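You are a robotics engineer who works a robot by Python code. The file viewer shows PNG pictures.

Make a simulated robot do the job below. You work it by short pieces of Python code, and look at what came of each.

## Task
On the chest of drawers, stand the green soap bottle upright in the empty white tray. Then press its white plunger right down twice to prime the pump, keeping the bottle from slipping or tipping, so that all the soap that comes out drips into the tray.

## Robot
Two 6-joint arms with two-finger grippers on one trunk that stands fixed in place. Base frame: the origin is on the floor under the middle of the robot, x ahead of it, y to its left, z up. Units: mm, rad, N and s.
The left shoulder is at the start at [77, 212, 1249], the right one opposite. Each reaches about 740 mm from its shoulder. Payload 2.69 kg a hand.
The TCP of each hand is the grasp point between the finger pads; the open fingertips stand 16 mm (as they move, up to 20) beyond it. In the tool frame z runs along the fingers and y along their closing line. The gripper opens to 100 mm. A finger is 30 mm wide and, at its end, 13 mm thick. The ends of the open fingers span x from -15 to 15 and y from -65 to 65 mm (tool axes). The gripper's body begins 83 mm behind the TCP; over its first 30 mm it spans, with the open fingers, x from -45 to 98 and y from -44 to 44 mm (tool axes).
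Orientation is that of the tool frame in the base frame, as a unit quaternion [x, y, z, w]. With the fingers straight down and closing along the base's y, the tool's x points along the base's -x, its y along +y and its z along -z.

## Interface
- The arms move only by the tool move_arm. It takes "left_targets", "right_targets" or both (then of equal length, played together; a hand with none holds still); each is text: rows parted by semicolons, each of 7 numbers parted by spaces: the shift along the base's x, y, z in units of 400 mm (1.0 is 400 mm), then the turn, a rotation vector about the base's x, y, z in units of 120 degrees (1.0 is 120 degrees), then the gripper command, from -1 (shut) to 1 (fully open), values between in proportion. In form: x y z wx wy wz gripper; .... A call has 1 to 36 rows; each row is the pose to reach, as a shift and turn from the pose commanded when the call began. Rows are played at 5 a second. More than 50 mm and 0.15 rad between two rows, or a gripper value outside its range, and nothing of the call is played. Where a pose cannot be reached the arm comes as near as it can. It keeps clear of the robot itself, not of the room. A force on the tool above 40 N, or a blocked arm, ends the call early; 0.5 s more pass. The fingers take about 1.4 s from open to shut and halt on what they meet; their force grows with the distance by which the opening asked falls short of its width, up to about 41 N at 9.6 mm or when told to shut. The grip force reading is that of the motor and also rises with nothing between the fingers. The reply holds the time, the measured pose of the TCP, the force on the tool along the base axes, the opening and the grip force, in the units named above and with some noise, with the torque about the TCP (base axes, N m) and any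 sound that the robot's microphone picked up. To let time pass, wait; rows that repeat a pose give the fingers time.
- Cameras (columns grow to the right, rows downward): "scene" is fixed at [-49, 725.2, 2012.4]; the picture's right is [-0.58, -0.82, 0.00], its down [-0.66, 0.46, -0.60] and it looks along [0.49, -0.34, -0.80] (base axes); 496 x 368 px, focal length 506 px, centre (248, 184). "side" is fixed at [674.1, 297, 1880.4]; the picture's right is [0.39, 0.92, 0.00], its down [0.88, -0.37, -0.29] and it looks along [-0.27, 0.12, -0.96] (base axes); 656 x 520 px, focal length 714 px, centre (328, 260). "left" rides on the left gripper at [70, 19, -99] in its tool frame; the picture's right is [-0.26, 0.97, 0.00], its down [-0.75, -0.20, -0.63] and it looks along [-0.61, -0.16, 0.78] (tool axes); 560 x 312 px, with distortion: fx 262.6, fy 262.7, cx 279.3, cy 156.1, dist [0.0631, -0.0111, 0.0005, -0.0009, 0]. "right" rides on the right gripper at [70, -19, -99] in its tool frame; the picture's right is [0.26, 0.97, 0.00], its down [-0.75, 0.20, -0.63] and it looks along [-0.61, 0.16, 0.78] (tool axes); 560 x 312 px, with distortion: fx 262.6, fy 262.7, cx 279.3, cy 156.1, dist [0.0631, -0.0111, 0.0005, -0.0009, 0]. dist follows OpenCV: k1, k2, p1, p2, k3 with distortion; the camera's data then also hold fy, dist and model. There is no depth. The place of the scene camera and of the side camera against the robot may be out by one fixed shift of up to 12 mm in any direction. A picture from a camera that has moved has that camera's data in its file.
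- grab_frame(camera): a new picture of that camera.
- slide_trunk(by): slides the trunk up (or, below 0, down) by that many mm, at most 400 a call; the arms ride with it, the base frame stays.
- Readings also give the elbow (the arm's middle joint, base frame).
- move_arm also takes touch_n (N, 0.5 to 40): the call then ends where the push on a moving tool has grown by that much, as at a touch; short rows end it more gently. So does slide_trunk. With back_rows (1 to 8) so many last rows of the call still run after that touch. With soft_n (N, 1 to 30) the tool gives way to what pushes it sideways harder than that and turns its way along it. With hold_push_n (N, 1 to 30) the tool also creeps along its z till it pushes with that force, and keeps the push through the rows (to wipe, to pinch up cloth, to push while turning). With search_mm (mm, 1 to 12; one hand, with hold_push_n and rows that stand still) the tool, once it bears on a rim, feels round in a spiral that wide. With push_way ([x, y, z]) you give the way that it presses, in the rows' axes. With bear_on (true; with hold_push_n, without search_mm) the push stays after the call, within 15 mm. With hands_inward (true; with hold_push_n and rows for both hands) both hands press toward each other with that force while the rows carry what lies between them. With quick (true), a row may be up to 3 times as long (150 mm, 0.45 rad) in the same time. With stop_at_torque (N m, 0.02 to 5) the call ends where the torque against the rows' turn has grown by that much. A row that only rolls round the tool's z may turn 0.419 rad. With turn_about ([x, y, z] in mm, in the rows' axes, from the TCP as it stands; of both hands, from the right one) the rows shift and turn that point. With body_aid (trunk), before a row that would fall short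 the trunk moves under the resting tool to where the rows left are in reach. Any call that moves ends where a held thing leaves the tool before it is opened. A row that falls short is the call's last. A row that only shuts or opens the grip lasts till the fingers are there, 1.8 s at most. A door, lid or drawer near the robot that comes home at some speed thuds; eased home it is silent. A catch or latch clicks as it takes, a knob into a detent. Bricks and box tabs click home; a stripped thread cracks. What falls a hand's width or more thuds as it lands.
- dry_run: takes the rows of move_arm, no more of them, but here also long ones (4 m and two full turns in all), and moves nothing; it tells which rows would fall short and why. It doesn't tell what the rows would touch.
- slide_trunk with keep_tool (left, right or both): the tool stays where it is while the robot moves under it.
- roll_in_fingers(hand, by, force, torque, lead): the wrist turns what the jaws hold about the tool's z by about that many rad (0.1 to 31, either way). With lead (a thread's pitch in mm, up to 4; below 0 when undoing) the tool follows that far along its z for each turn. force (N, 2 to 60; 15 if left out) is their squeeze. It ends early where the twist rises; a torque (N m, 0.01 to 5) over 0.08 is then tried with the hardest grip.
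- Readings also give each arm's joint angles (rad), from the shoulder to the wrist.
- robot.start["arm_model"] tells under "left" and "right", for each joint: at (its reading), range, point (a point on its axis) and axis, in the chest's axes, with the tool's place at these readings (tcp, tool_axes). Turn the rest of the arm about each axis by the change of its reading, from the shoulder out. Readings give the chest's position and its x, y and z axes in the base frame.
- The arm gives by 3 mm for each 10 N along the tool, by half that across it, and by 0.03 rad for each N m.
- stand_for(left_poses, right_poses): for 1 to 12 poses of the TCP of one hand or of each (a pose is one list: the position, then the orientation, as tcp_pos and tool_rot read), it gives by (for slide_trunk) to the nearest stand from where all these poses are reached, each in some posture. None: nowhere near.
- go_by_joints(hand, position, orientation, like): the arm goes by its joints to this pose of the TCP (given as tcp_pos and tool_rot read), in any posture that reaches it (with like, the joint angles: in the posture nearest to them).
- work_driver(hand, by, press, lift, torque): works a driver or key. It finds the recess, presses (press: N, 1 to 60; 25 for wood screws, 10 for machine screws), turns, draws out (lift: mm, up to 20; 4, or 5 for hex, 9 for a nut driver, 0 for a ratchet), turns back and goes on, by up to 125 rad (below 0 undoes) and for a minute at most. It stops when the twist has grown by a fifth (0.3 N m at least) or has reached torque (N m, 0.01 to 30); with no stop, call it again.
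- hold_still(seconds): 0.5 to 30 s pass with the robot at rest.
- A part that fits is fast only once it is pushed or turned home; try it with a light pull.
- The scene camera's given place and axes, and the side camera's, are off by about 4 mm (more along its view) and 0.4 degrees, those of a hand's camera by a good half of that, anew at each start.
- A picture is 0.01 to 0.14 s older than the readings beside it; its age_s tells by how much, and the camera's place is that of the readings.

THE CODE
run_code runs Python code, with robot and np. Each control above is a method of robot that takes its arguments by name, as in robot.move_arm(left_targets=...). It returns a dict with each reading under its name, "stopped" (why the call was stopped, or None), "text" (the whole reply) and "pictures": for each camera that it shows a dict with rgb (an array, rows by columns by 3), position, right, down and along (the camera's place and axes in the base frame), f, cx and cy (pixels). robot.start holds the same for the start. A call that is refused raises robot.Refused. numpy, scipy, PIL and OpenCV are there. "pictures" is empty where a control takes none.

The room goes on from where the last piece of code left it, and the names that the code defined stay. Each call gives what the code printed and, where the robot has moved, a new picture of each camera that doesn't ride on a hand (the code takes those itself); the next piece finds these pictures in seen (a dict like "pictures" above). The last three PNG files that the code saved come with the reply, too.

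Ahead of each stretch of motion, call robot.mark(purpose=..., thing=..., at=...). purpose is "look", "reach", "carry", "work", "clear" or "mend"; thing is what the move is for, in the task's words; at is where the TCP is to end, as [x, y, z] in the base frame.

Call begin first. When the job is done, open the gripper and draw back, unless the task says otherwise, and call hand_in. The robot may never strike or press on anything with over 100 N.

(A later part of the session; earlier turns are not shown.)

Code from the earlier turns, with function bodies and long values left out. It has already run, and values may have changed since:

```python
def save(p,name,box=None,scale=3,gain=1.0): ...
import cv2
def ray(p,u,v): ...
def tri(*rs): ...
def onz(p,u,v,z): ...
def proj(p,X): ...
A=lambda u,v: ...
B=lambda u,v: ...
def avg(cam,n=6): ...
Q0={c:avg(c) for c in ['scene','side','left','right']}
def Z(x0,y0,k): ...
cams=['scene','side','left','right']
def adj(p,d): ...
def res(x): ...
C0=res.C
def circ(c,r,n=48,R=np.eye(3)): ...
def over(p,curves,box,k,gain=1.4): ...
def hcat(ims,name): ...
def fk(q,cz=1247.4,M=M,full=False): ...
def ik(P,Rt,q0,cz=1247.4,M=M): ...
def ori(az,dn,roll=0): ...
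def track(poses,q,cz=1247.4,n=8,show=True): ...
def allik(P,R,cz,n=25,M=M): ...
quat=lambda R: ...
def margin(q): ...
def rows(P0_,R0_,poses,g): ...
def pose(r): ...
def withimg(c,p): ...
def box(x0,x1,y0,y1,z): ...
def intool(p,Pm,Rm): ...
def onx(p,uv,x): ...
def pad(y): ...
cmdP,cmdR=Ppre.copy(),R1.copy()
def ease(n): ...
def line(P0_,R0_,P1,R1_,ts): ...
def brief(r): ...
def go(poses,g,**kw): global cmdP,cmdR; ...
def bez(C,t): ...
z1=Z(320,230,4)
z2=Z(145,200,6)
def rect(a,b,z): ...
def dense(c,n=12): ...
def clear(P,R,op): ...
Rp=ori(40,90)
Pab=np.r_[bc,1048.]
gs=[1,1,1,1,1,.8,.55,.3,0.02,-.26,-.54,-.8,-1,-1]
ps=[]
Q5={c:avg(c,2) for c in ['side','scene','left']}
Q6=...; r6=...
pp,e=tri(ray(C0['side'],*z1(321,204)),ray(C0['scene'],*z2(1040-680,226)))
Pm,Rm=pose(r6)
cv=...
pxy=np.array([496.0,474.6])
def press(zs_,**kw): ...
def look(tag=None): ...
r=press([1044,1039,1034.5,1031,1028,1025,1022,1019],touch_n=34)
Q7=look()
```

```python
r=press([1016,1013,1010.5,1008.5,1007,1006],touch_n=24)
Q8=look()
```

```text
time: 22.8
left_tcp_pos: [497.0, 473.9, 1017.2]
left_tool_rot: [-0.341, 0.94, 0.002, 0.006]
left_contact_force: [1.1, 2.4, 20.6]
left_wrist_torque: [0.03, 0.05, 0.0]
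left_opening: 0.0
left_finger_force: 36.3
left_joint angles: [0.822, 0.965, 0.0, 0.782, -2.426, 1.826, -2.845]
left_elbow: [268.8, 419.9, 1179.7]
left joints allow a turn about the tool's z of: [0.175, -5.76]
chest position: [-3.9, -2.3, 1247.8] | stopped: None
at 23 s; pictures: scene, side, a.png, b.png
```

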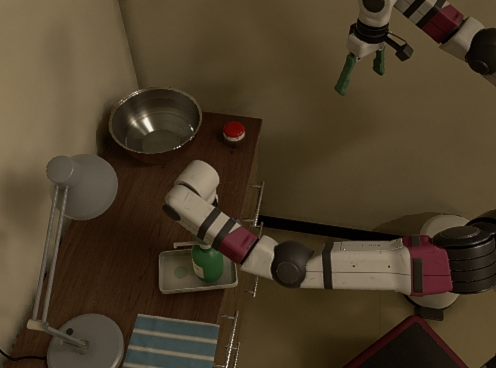

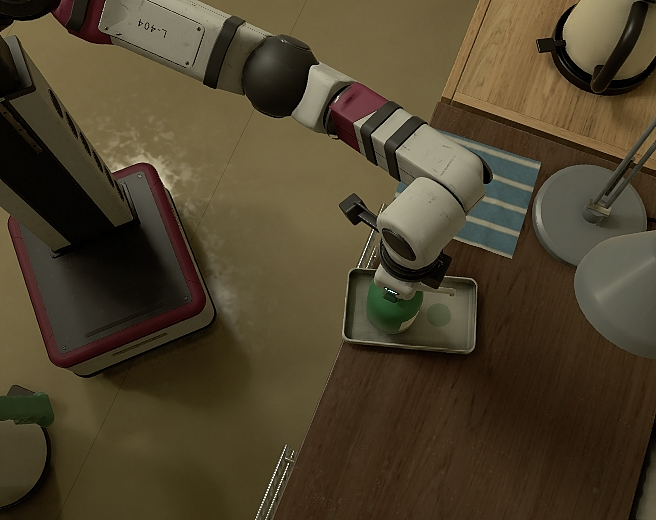

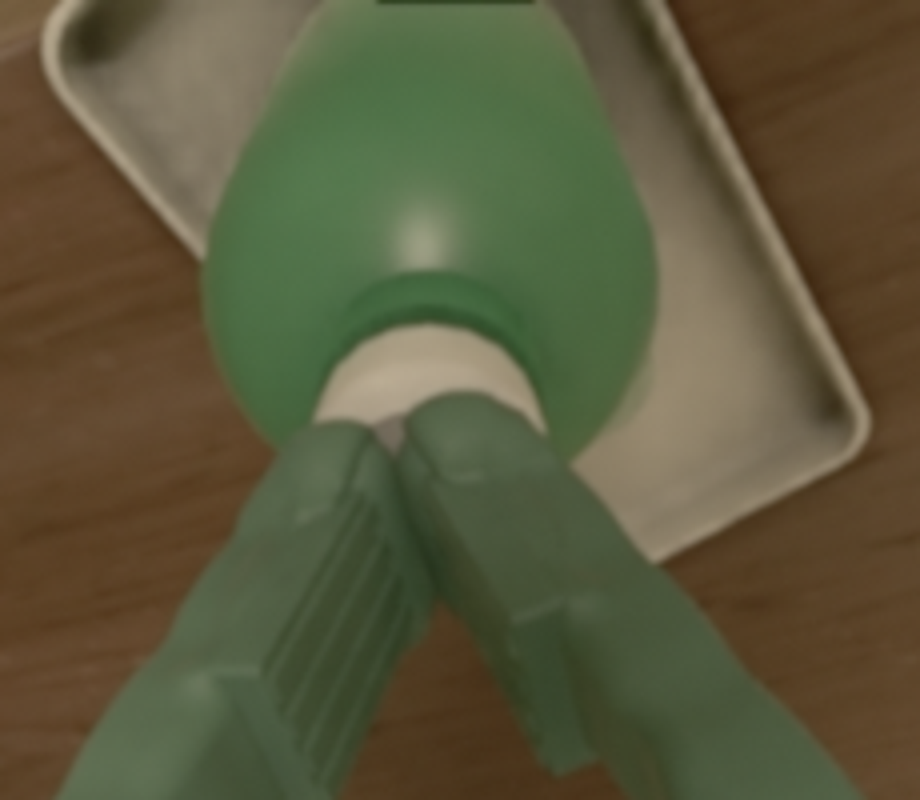

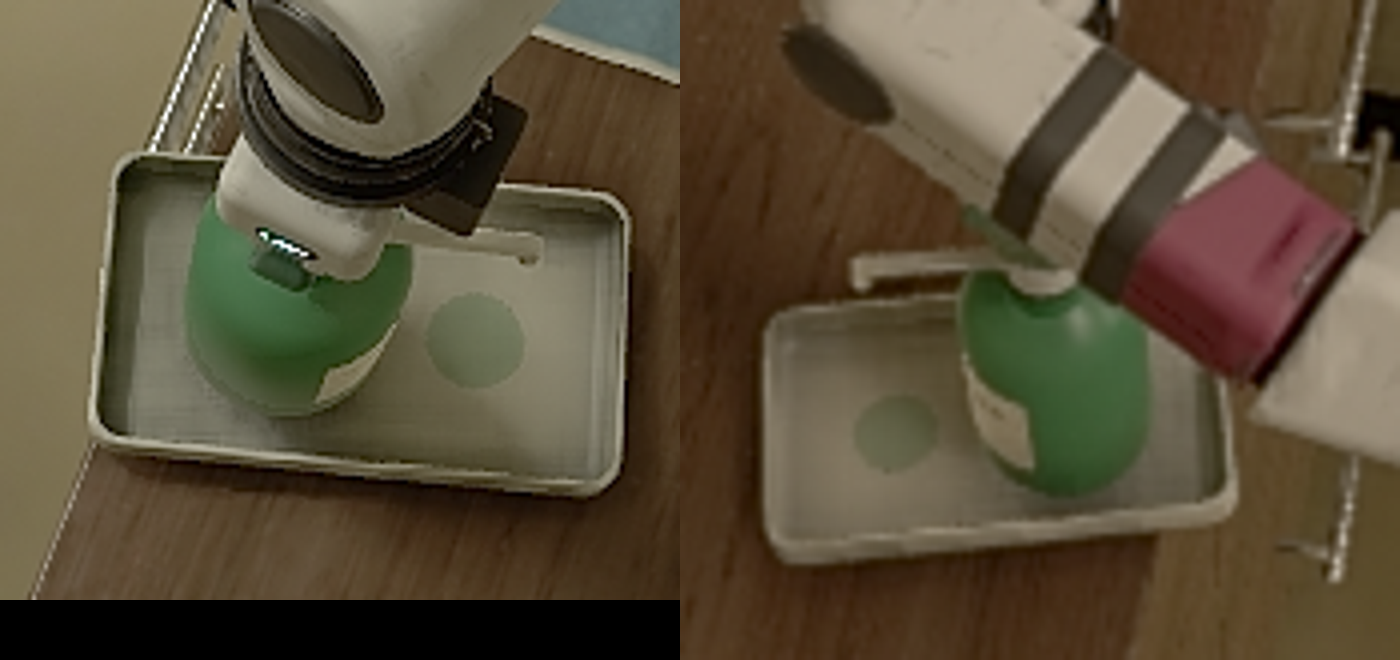

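```python
def green(p):
    a=p['rgb'];return (a[...,1]-a[...,0])/(a.sum(2)+20)
def shift(a,b,bx):
    x0,y0,x1,y1=bx
    w=np.array([[1,0,x0],[0,1,y0]],np.float32)
    _,w=cv2.findTransformECC(a[y0:y1,x0:x1].astype(np.float32),b.astype(np.float32),w,cv2.MOTION_TRANSLATION,(3,200,1e-6),None,1)
    return w[:,2]-[x0,y0]
def report(Q):
    print('bottle base px',shift(green(Q6['side']),green(Q['side']),(362,305,400,338)),shift(green(Q6['scene']),green(Q['scene']),(204,266,228,286)),
      'shoulder',shift(green(Q6['side']),green(Q['side']),(362,286,374,305)),
      'tray',shift(Q6['side']['rgb'].mean(2),Q['side']['rgb'].mean(2),(455,335,485,360)),
      'spout',shift(Q6['scene']['rgb'].mean(2),Q['scene']['rgb'].mean(2),(169,237,188,246)))
    g=green(Q['side'])-green(Q6['side']);g=g[297:335,423:460];print(' puddle px',(g>0.5*np.median(g[15:21,13:19])).sum())
report(Q7);report(Q8)
print(r['text'])
for Q in (Q6,Q7,Q8):print(Q['left']['position'])
```

```text
Traceback (most recent call last):
  File "code22", line 15, in <module>
    report(Q7);report(Q8)
    ~~~~~~^^^^
  File "code22", line 13, in report
    'spout',shift(Q6['scene']['rgb'].mean(2),Q['scene']['rgb'].mean(2),(169,237,188,246)))
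            ~~~~~^^^^^^^^^^^^^^^^^^^^^^^^^^^^^^^^^^^^^^^^^^^^^^^^^^^^^^^^^^^^^^^^^^^^^^^^
  File "code22", line 7, in shift
    _,w=cv2.findTransformECC(a[y0:y1,x0:x1].astype(np.float32),b.astype(np.float32),w,cv2.MOTION_TRANSLATION,(3,200,1e-6),None,1)
        ~~~~~~~~~~~~~~~~~~~~^^^^^^^^^^^^^^^^^^^^^^^^^^^^^^^^^^^^^^^^^^^^^^^^^^^^^^^^^^^^^^^^^^^^^^^^^^^^^^^^^^^^^^^^^^^^^^^^^^^^^
cv2.error: OpenCV(4.12.0) /io/opencv/modules/video/src/ecc.cpp:589: error: (-7:Iterations do not converge) The algorithm stopped before its convergence. The correlation is going to be minimized. Images may be uncorrelated or non-overlapped in function 'findTransformECC'
at 23 s; pictures: none, as the robot has not moved
```

```python
def report(Q):
    print('bottle base px',shift(green(Q6['side']),green(Q['side']),(362,305,400,338)),shift(green(Q6['scene']),green(Q['scene']),(204,266,228,286)),
      'shoulder',shift(green(Q6['side']),green(Q['side']),(362,286,374,305)),
      'tray',shift(Q6['side']['rgb'].mean(2),Q['side']['rgb'].mean(2),(455,335,485,360)))
    g=green(Q['side'])-green(Q6['side']);g=g[297:335,423:460];print(' puddle px',(g>0.5*np.median(g[15:21,13:19])).sum())
report(Q7);report(Q8)
print(r['text'])
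for Q in (Q6,Q7,Q8):print(Q['left']['position'])
hcat([over(Q['side'],[],(360,275,470,345),5) for Q in (Q6,Q7,Q8)],'a.png')
hcat([over(Q['scene'],[],(165,230,235,295),7) for Q in (Q6,Q7,Q8)],'b.png')
```

```text
bottle base px [-0.24 -0.07] [ 0.05 -0.05] shoulder [-0.13 -0.25] tray [-0.02 -0.02]
 puddle px 285
bottle base px [-0.27 -0.14] [ 0.1  -0.05] shoulder [-0.28 -0.54] tray [-0.07 -0.02]
 puddle px 438
time: 22.8
left_tcp_pos: [497.0, 473.9, 1017.2]
left_tool_rot: [-0.341, 0.94, 0.002, 0.006]
left_contact_force: [1.1, 2.4, 20.6]
left_wrist_torque: [0.03, 0.05, 0.0]
left_opening: 0.0
left_finger_force: 36.3
left_joint angles: [0.822, 0.965, 0.0, 0.782, -2.426, 1.826, -2.845]
left_elbow: [268.8, 419.9, 1179.7]
right_tcp_pos: [522.7, 29.6, 1238.1]
right_tool_rot: [-0.001, 1.0, 0.001, 0.001]
right_contact_force: [0.2, -0.5, -0.2]
right_wrist_torque: [0.01, 0.03, 0.01]
right_opening: 100.0
right_finger_force: 0.1
right_joint angles: [1.925, 0.058, 0.0, 0.188, -2.728, 1.997, -2.716]
right_elbow: [341.8, -102.4, 1368.9]
left joints allow a turn about the tool's z of: [0.175, -5.76]
trunk travel left (down, up): [-805.0, 135.0]
chest position: [-3.9, -2.3, 1247.8]
chest axes: [[1.0, 0.0001, 0.003], [-0.0002, 1.0, 0.0023], [-0.003, -0.0023, 1.0]]
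[ 430.7  441.8 1145.5]
[ 428.5  441.9 1120.6]
[ 427.7  441.2 1114.8]
at 23 s; pictures: a.png, b.png
```

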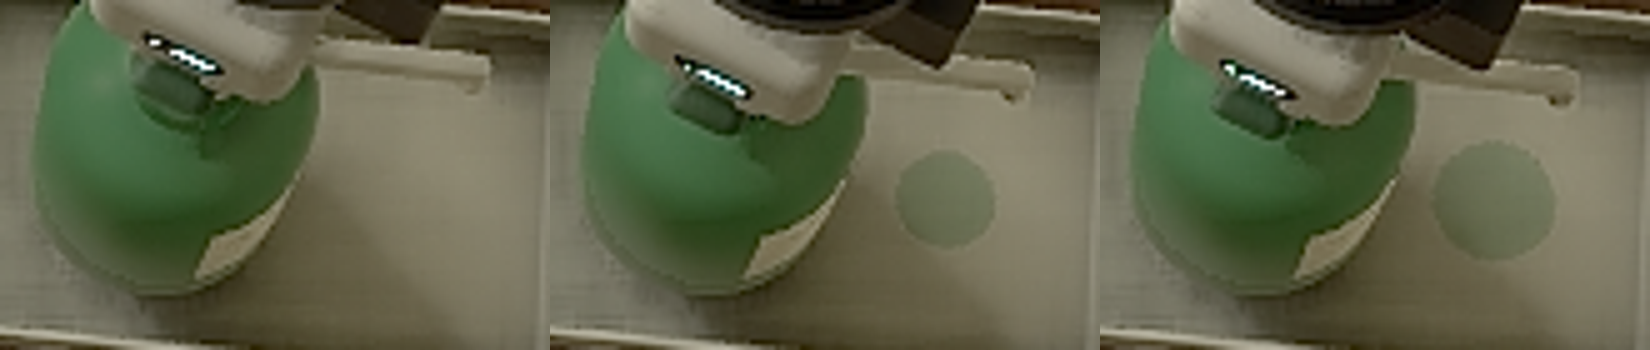

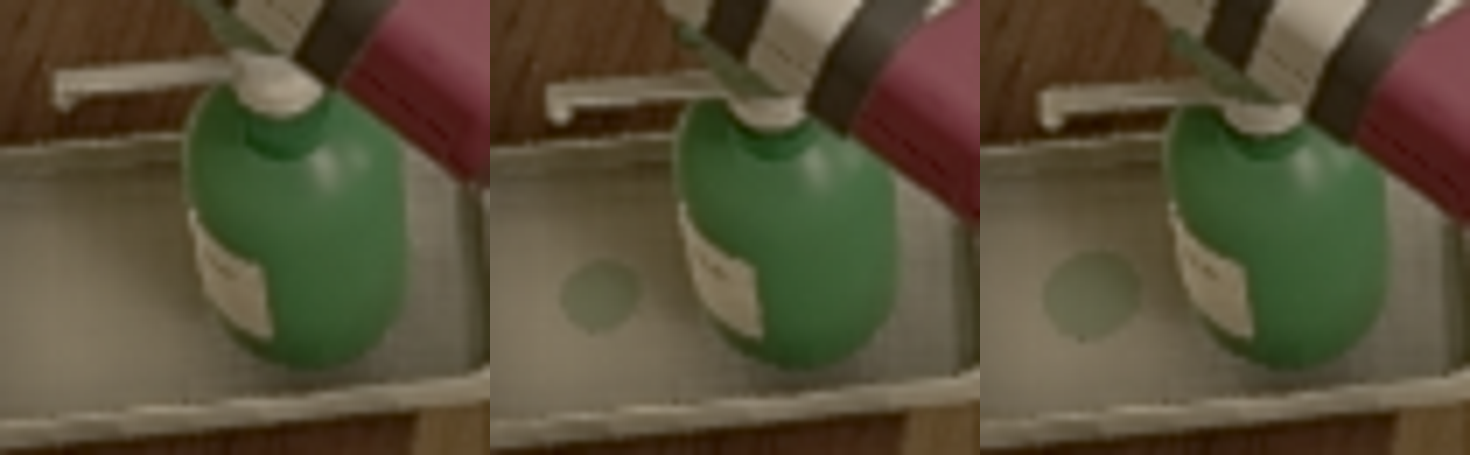

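```python
ow=np.array([np.cos(np.radians(48)),np.sin(np.radians(48))])
r=go([(np.r_[pxy+k*ow,z],Rp) for k,z in[(1.2,1004),(2.2,1002)]],-1)
Q9=look();report(Q9);print(Q9['left']['position'])
```

```text
time: 23.6
left_tcp_pos: [497.1, 474.1, 1017.1]
left_tool_rot: [-0.342, 0.94, 0.0, 0.007]
left_contact_force: [-0.7, 1.4, 27.8]
left_wrist_torque: [-0.02, 0.08, 0.02]
left_opening: 0.0
left_finger_force: 36.3
left_joint angles: [0.829, 0.965, 0.0, 0.764, -2.429, 1.817, -2.855]
left_elbow: [268.2, 419.7, 1180.6]
left joints allow a turn about the tool's z of: [0.0, -5.76]
chest position: [-4.2, -5.0, 1247.6] | stopped: None
bottle base px [-0.26 -0.05] [ 0.2  -0.09] shoulder [-0.4  -0.02] tray [-0.2   0.03]
 puddle px 442
[ 428.   441.6 1115.3]
at 24 s; pictures: scene, side, a.png, b.png
```

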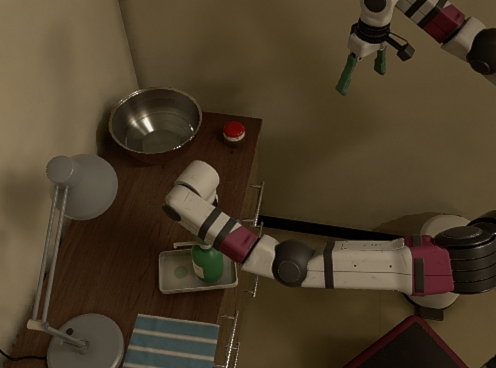

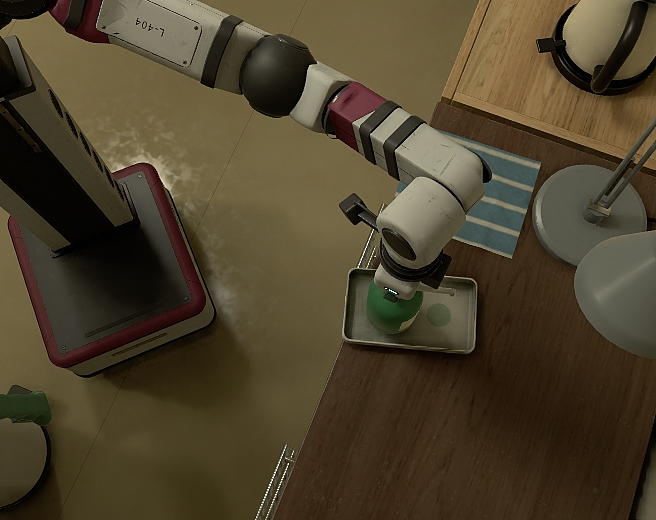

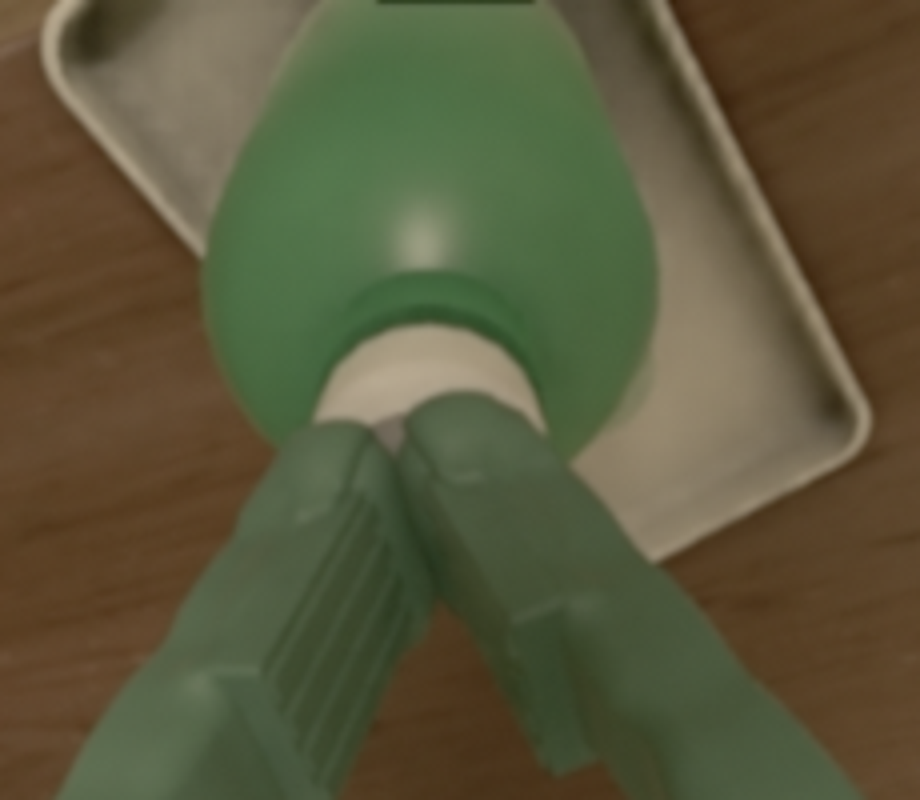

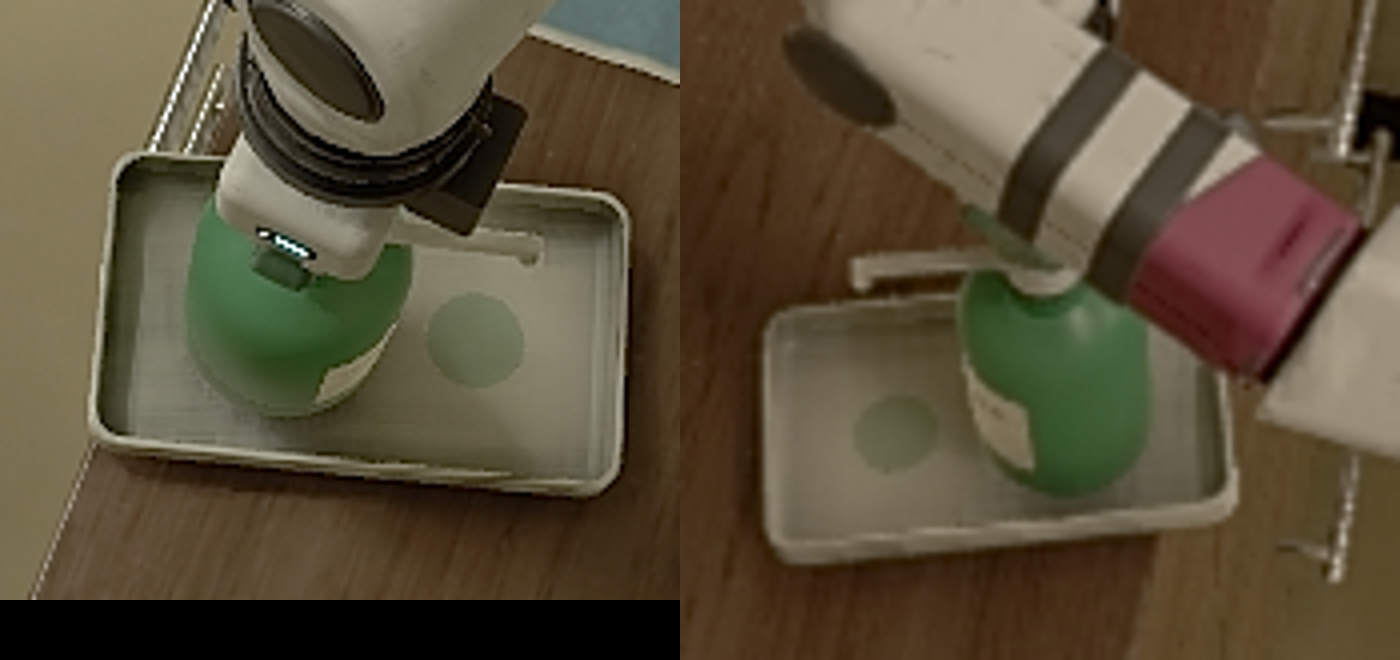

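```python
def stroke(zs_):return [(np.r_[pxy+np.interp(z,[1002,1006,1014,1030],[2.2,1.4,.4,0])*ow,z],Rp) for z in zs_]
robot.mark(purpose='work',thing='white plunger',at=[*pxy.tolist(),1038.])
r=go(stroke([1006,1012,1019,1026,1033,1038]),-1)
Q10=look();report(Q10)
hcat([over(Q['scene'],[],(165,230,235,295),7) for Q in (Q6,Q9,Q10)],'c.png')
print(shift(Q6['scene']['rgb'].mean(2),Q10['scene']['rgb'].mean(2),(169,236,188,247)))
```

```text
time: 25.1
left_tcp_pos: [496.9, 473.8, 1036.9]
left_tool_rot: [-0.341, 0.94, 0.0, 0.0]
left_contact_force: [-0.3, -0.3, -0.5]
left_wrist_torque: [0.01, 0.03, 0.0]
left_opening: 0.0
left_finger_force: 38.9
left_joint angles: [0.855, 0.99, 0.0, 0.805, -2.421, 1.89, -2.836]
left_elbow: [269.9, 422.4, 1186.2]
left joints allow a turn about the tool's z of: [0.175, -5.76]
chest position: [0.5, -1.1, 1247.7] | stopped: None
bottle base px [-0.31  0.02] [ 0.26 -0.26] shoulder [-0.27 -0.5 ] tray [-0.21  0.01]
 puddle px 442
[0.27 0.07]
at 25 s; pictures: scene, side, a.png, b.png, c.png
```

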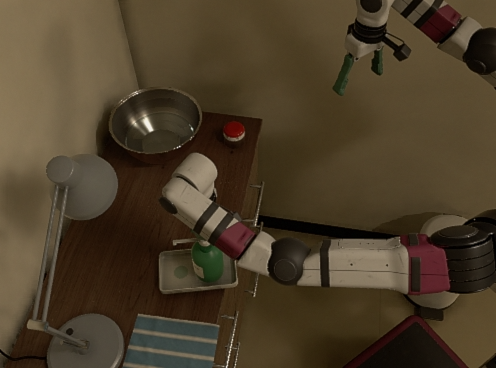

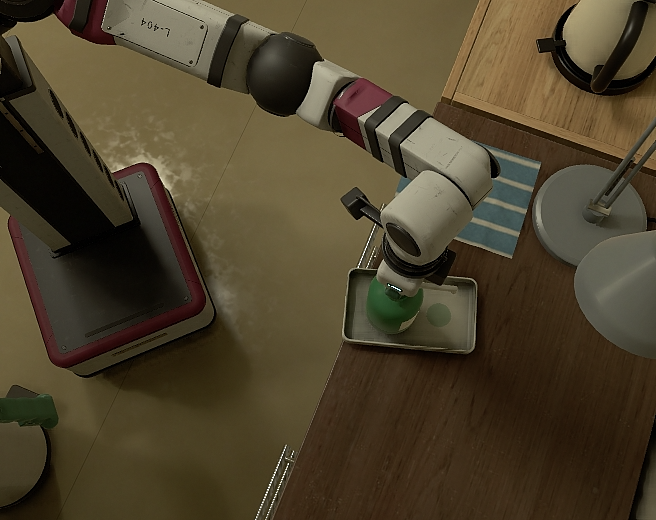

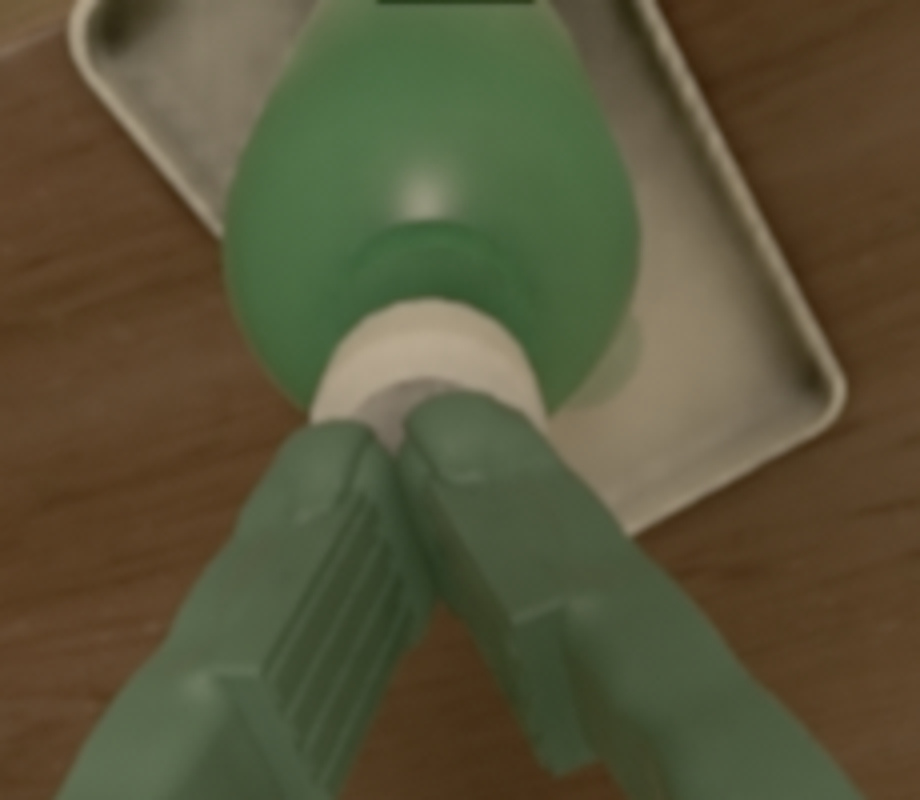

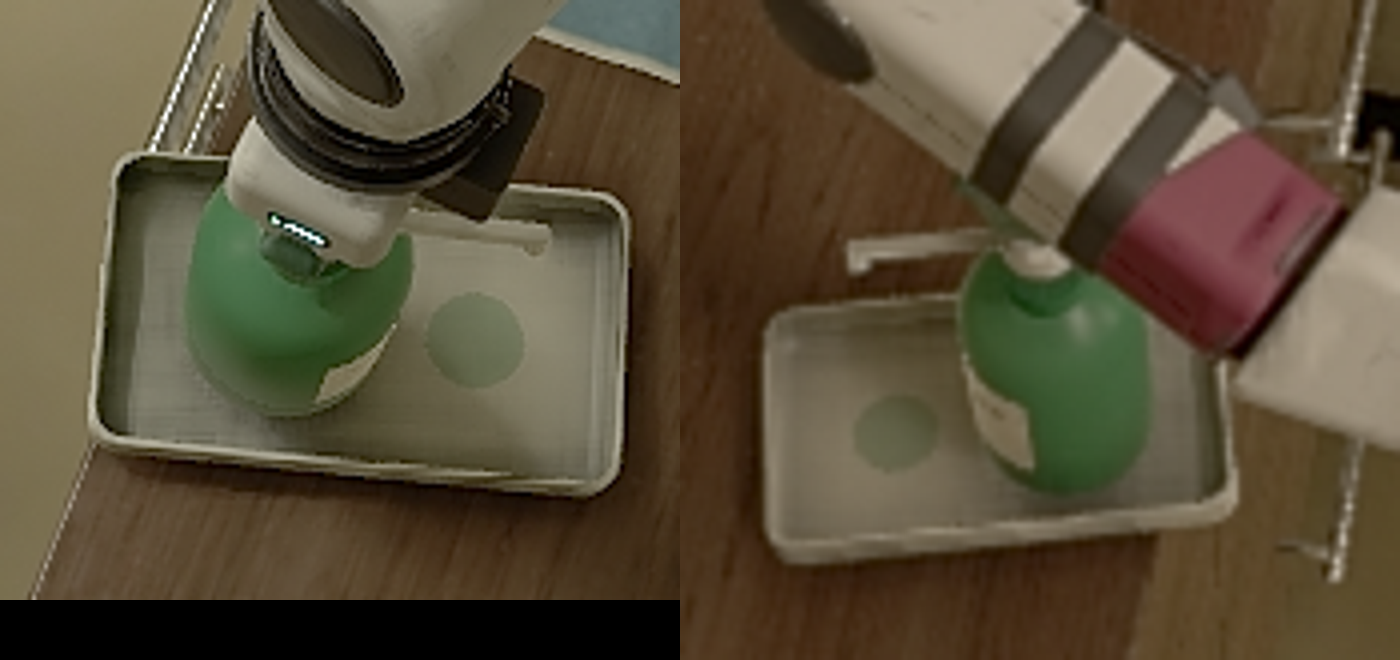

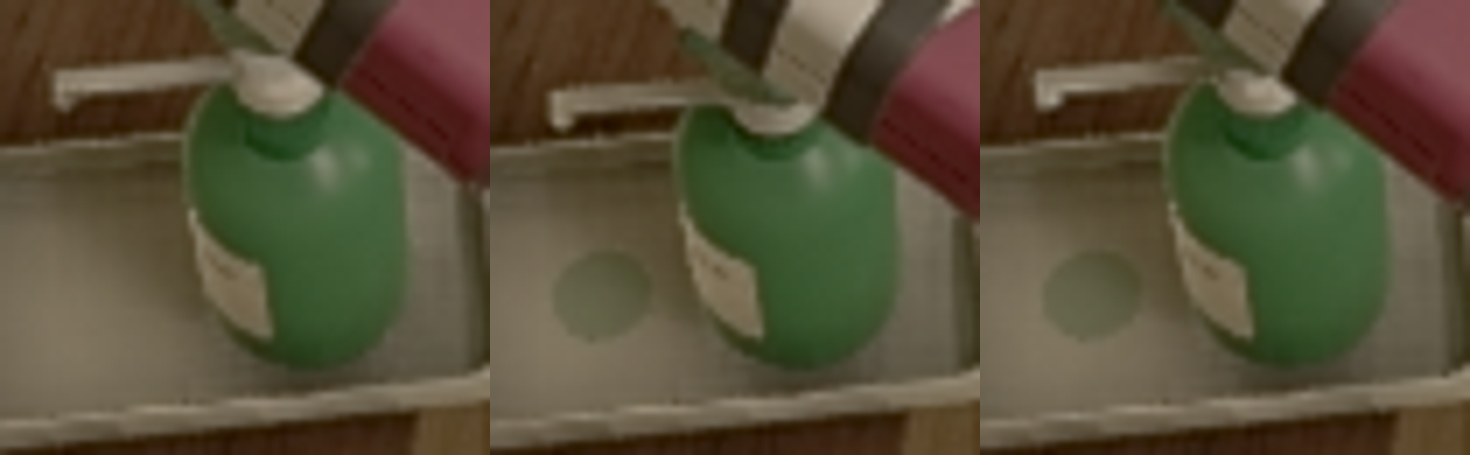

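```python
robot.mark(purpose='work',thing='white plunger',at=[*pxy.tolist(),1017.])
r=go(stroke([1034.5,1031,1027.5,1024,1020.5,1017,1013.5,1010,1007,1004.5]),-1)
Q11=look();report(Q11);print(Q11['left']['position'])
```

```text
time: 27.3
left_tcp_pos: [495.3, 474.3, 1017.1]
left_tool_rot: [-0.342, 0.94, 0.001, 0.006]
left_contact_force: [-1.3, 2.7, 22.9]
left_wrist_torque: [-0.01, 0.06, 0.03]
left_opening: 0.0
left_finger_force: 35.2
left_joint angles: [0.831, 0.963, 0.0, 0.766, -2.431, 1.822, -2.854]
left_elbow: [270.3, 421.3, 1178.8]
left joints allow a turn about the tool's z of: [0.0, -5.76]
chest position: [-4.0, -3.3, 1247.5] | stopped: None
bottle base px [-0.29  0.02] [ 0.21 -0.26] shoulder [-0.23 -0.76] tray [-0.21  0.08]
 puddle px 963
[ 429.9  442.8 1114.2]
at 27 s; pictures: scene, side, a.png, b.png
```

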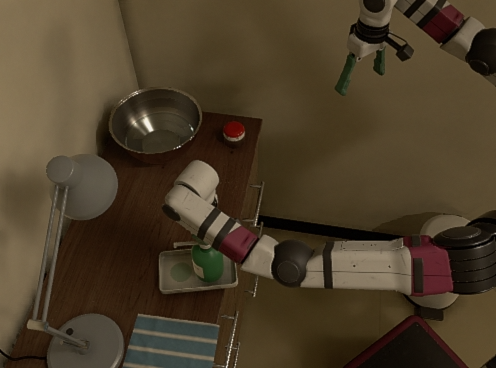

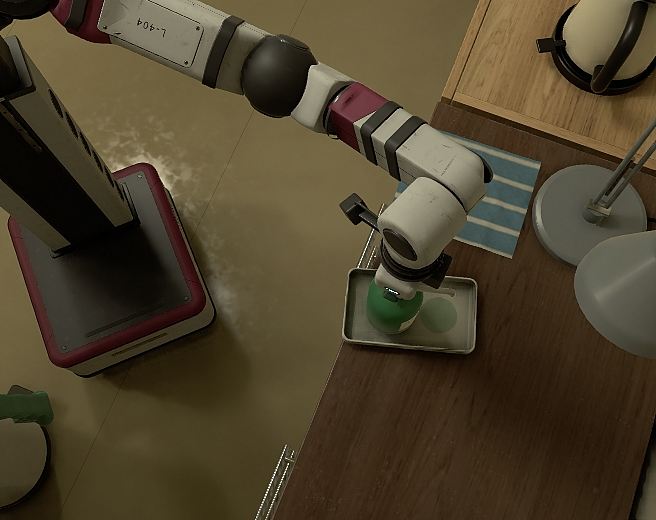

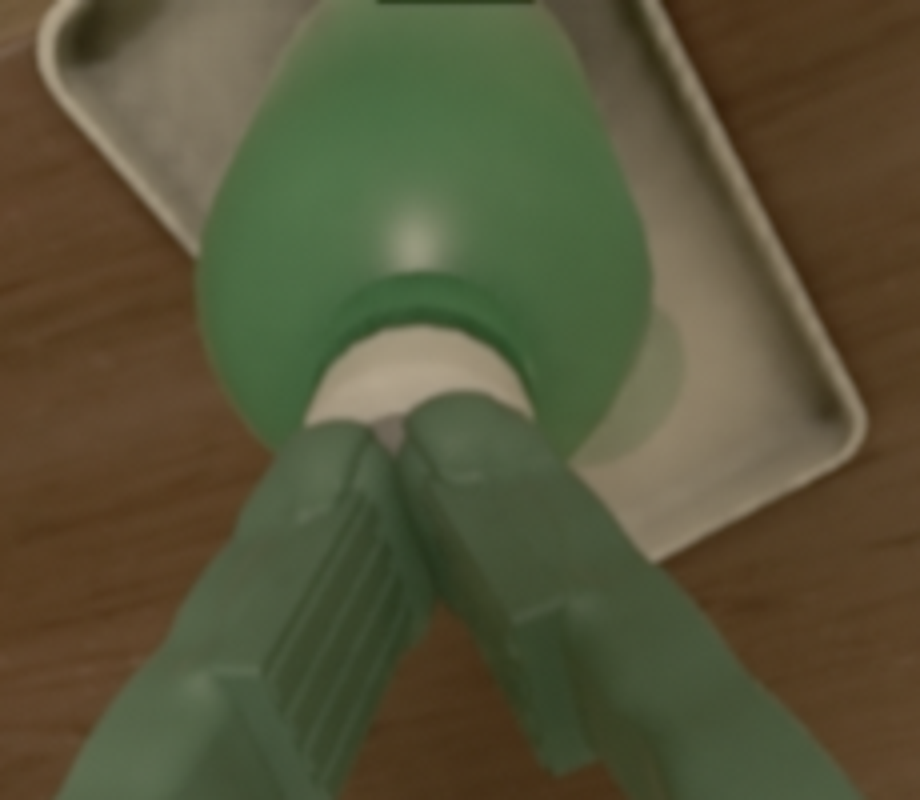

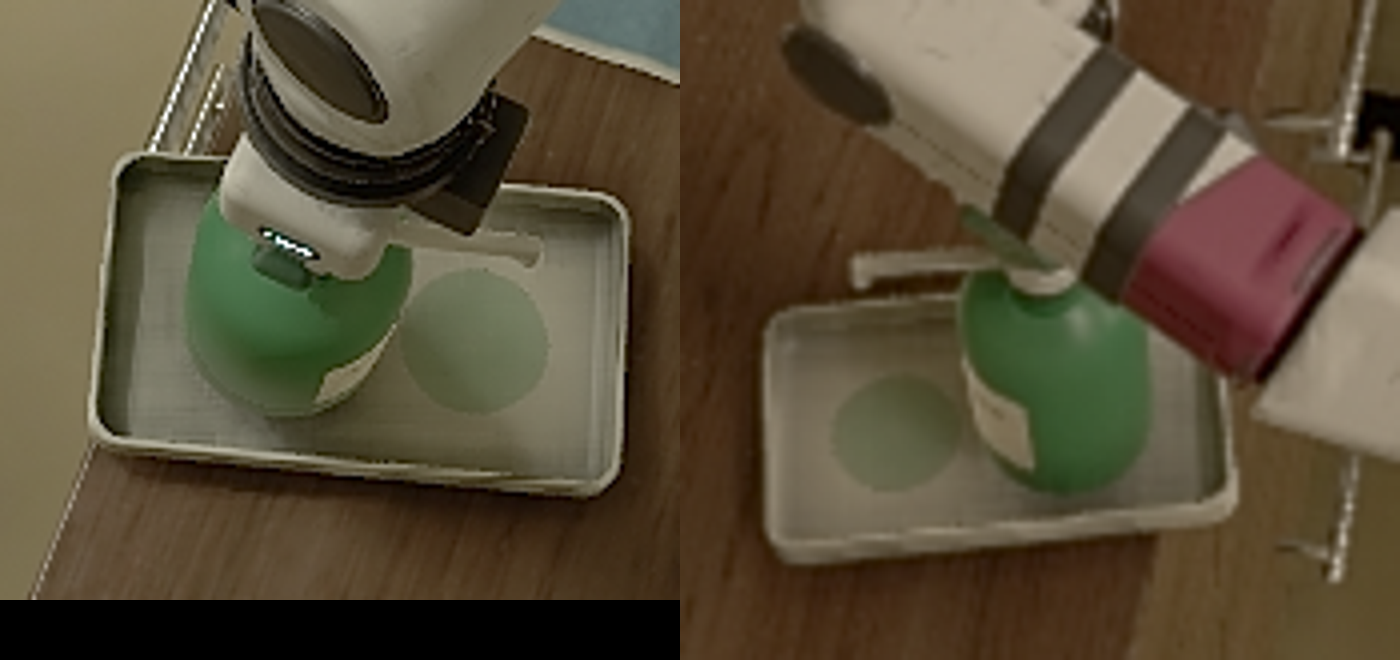

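```python
ps=stroke([1008,1014,1021,1029,1038]);gs=[-1]*5
S=ps[-1][0];E=np.array([425,410,1120.])
n=9
for i,t in enumerate(0.5*ease(n)+0.5*np.linspace(0,1,n+1)[1:]):
    f=t*t*(3-2*t)*.5+.5*t
    ps.append((bez([S,S+[0,0,55],E],t),ori(40,90-22*f)));gs.append(min(1,-1+.29*i))
_=track(ps[4::3],np.array(r['left_joint angles']),n=3)
d=robot.dry_run(left_targets=rows(cmdP,cmdR,ps,gs))['text'];print(d)
if 'every row' in d:
    robot.mark(purpose='clear',thing='white plunger',at=E.tolist())
    r=go(ps,gs)
    Q12=look();report(Q12);save(Q12['left'],'a.png',None,2.2,1.3)
    hcat([over(Q0['scene'],[],(20,70,290,368),2.6),over(Q12['scene'],[],(20,70,290,368),2.6)],'c.png')
```

```text
[ 496.   474.6 1038. ] q [ 0.85  0.99  0.    0.81 -2.42  1.89 -2.84] err 0.0 worst 0.0 dq 0.02 elbow [ 269.  422. 1188.]
[ 489.77  468.93 1068.13] q [ 0.79  1.05  0.    1.04 -2.34  1.94 -2.71] err 0.0 worst 0.0 dq 0.09 elbow [ 252.  436. 1188.]
[ 460.84  442.61 1101.54] q [ 0.63  1.18  0.    1.49 -2.17  1.94 -2.42] err 0.0 worst 0.0 dq 0.17 elbow [ 212.  461. 1190.]
[ 425.  410. 1120.] q [ 0.55  1.28  0.    1.81 -2.05  1.94 -2.17] err 0.0 worst 0.0 dq 0.11 elbow [ 187.  476. 1204.]
every row is in reach
time: 30.8
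left_tcp_pos: [425.6, 409.1, 1117.6]
left_tool_rot: [-0.336, 0.922, 0.066, 0.18]
left_contact_force: [0.3, 0.3, 0.2]
left_wrist_torque: [0.0, 0.0, 0.01]
left_opening: 100.0
left_finger_force: 0.0
left_joint angles: [0.546, 1.276, 0.0, 1.812, -2.054, 1.946, -2.159]
left_elbow: [191.4, 473.4, 1205.0]
left joints allow a turn about the tool's z of: [0.698, -5.061]
chest position: [0.4, 0.3, 1247.2] | stopped: None
bottle base px [-0.15 -0.04] [ 0.33 -0.6 ] shoulder [-0.26 -0.56] tray [-0.32  0.19]
 puddle px 964
at 31 s; pictures: scene, side, b.png, a.png, c.png
```

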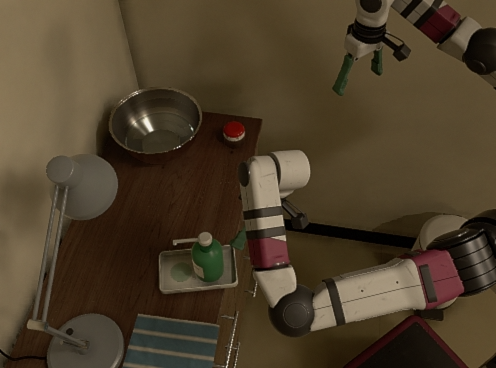

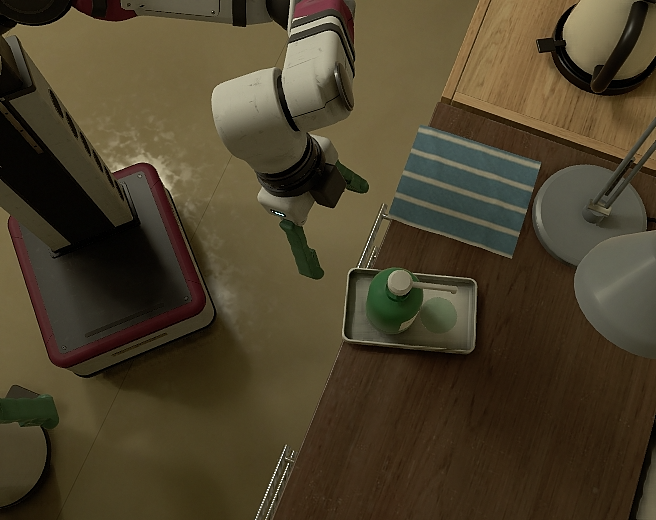

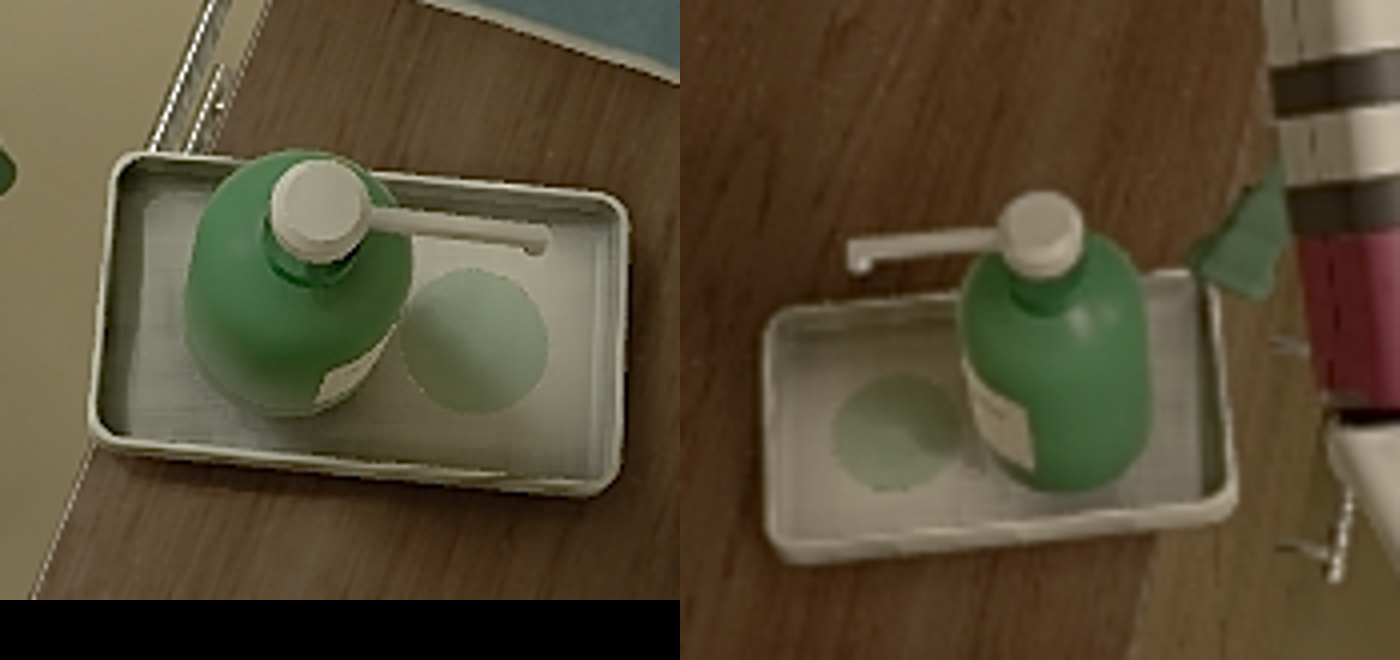

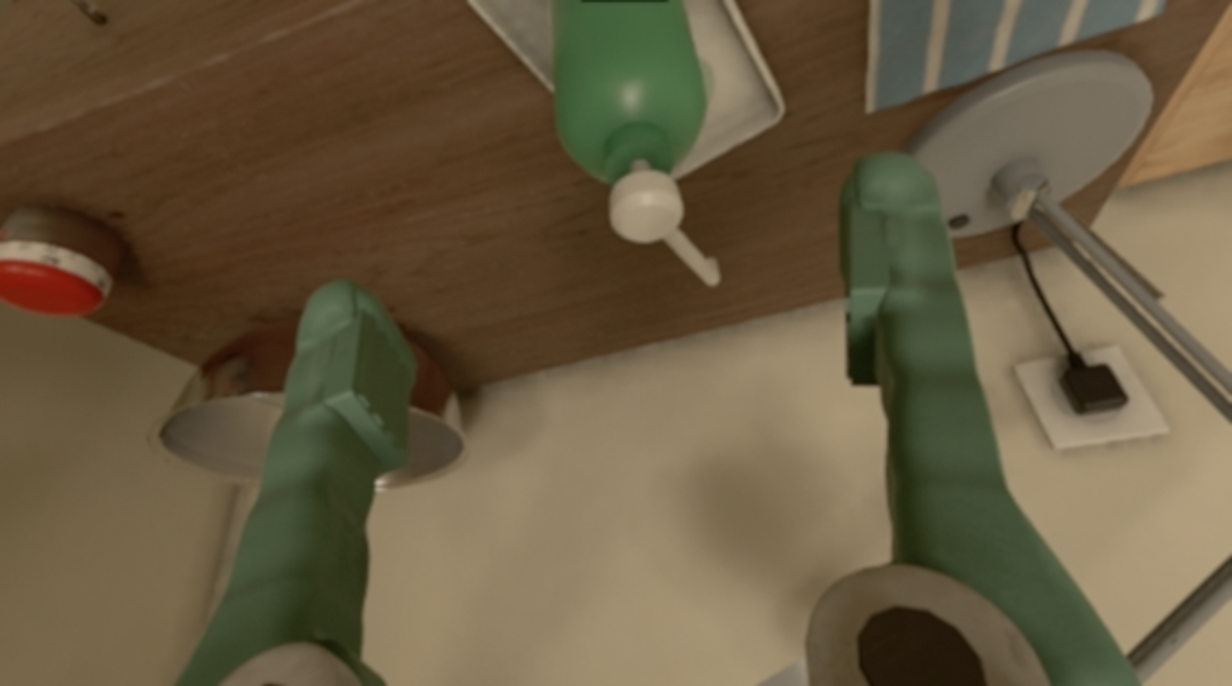

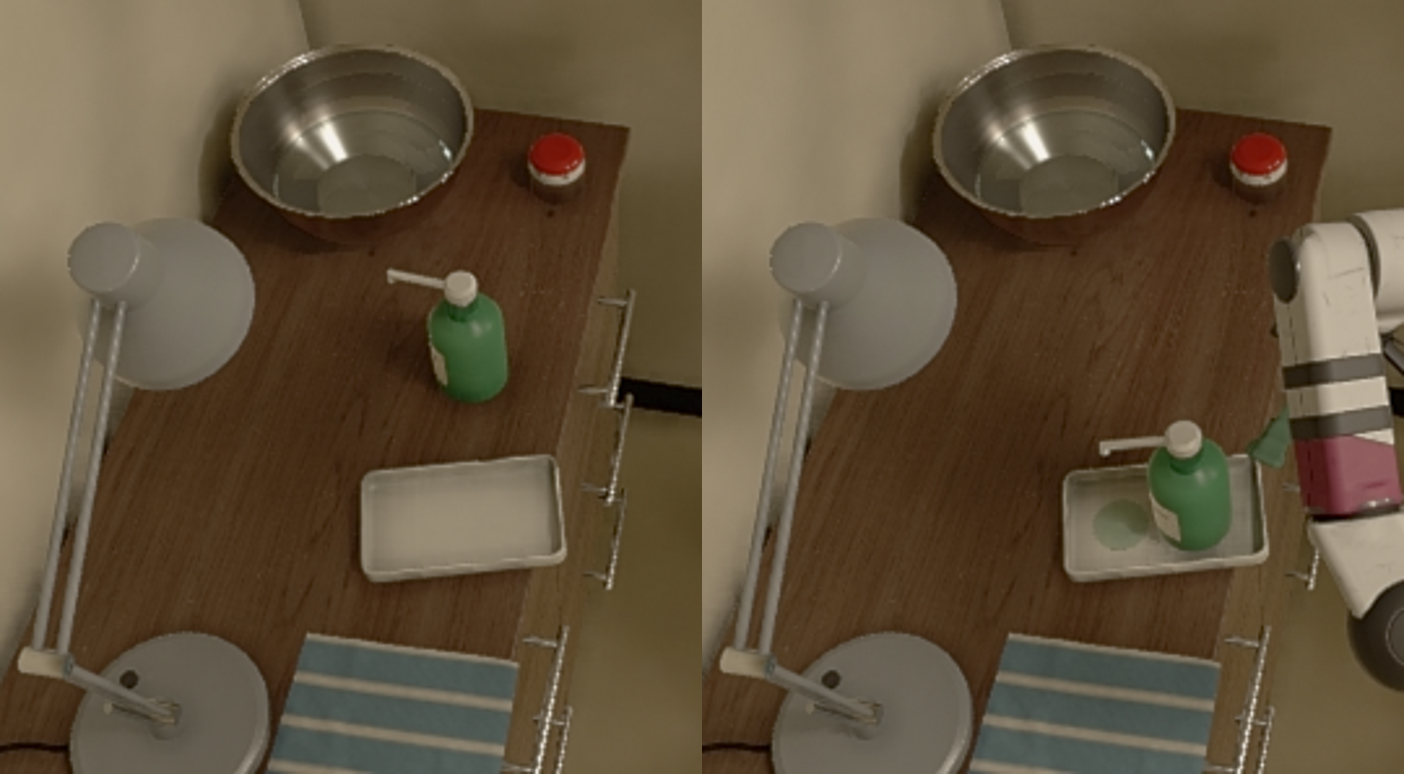

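Request:
hand_in()

```text
Handed in.
```

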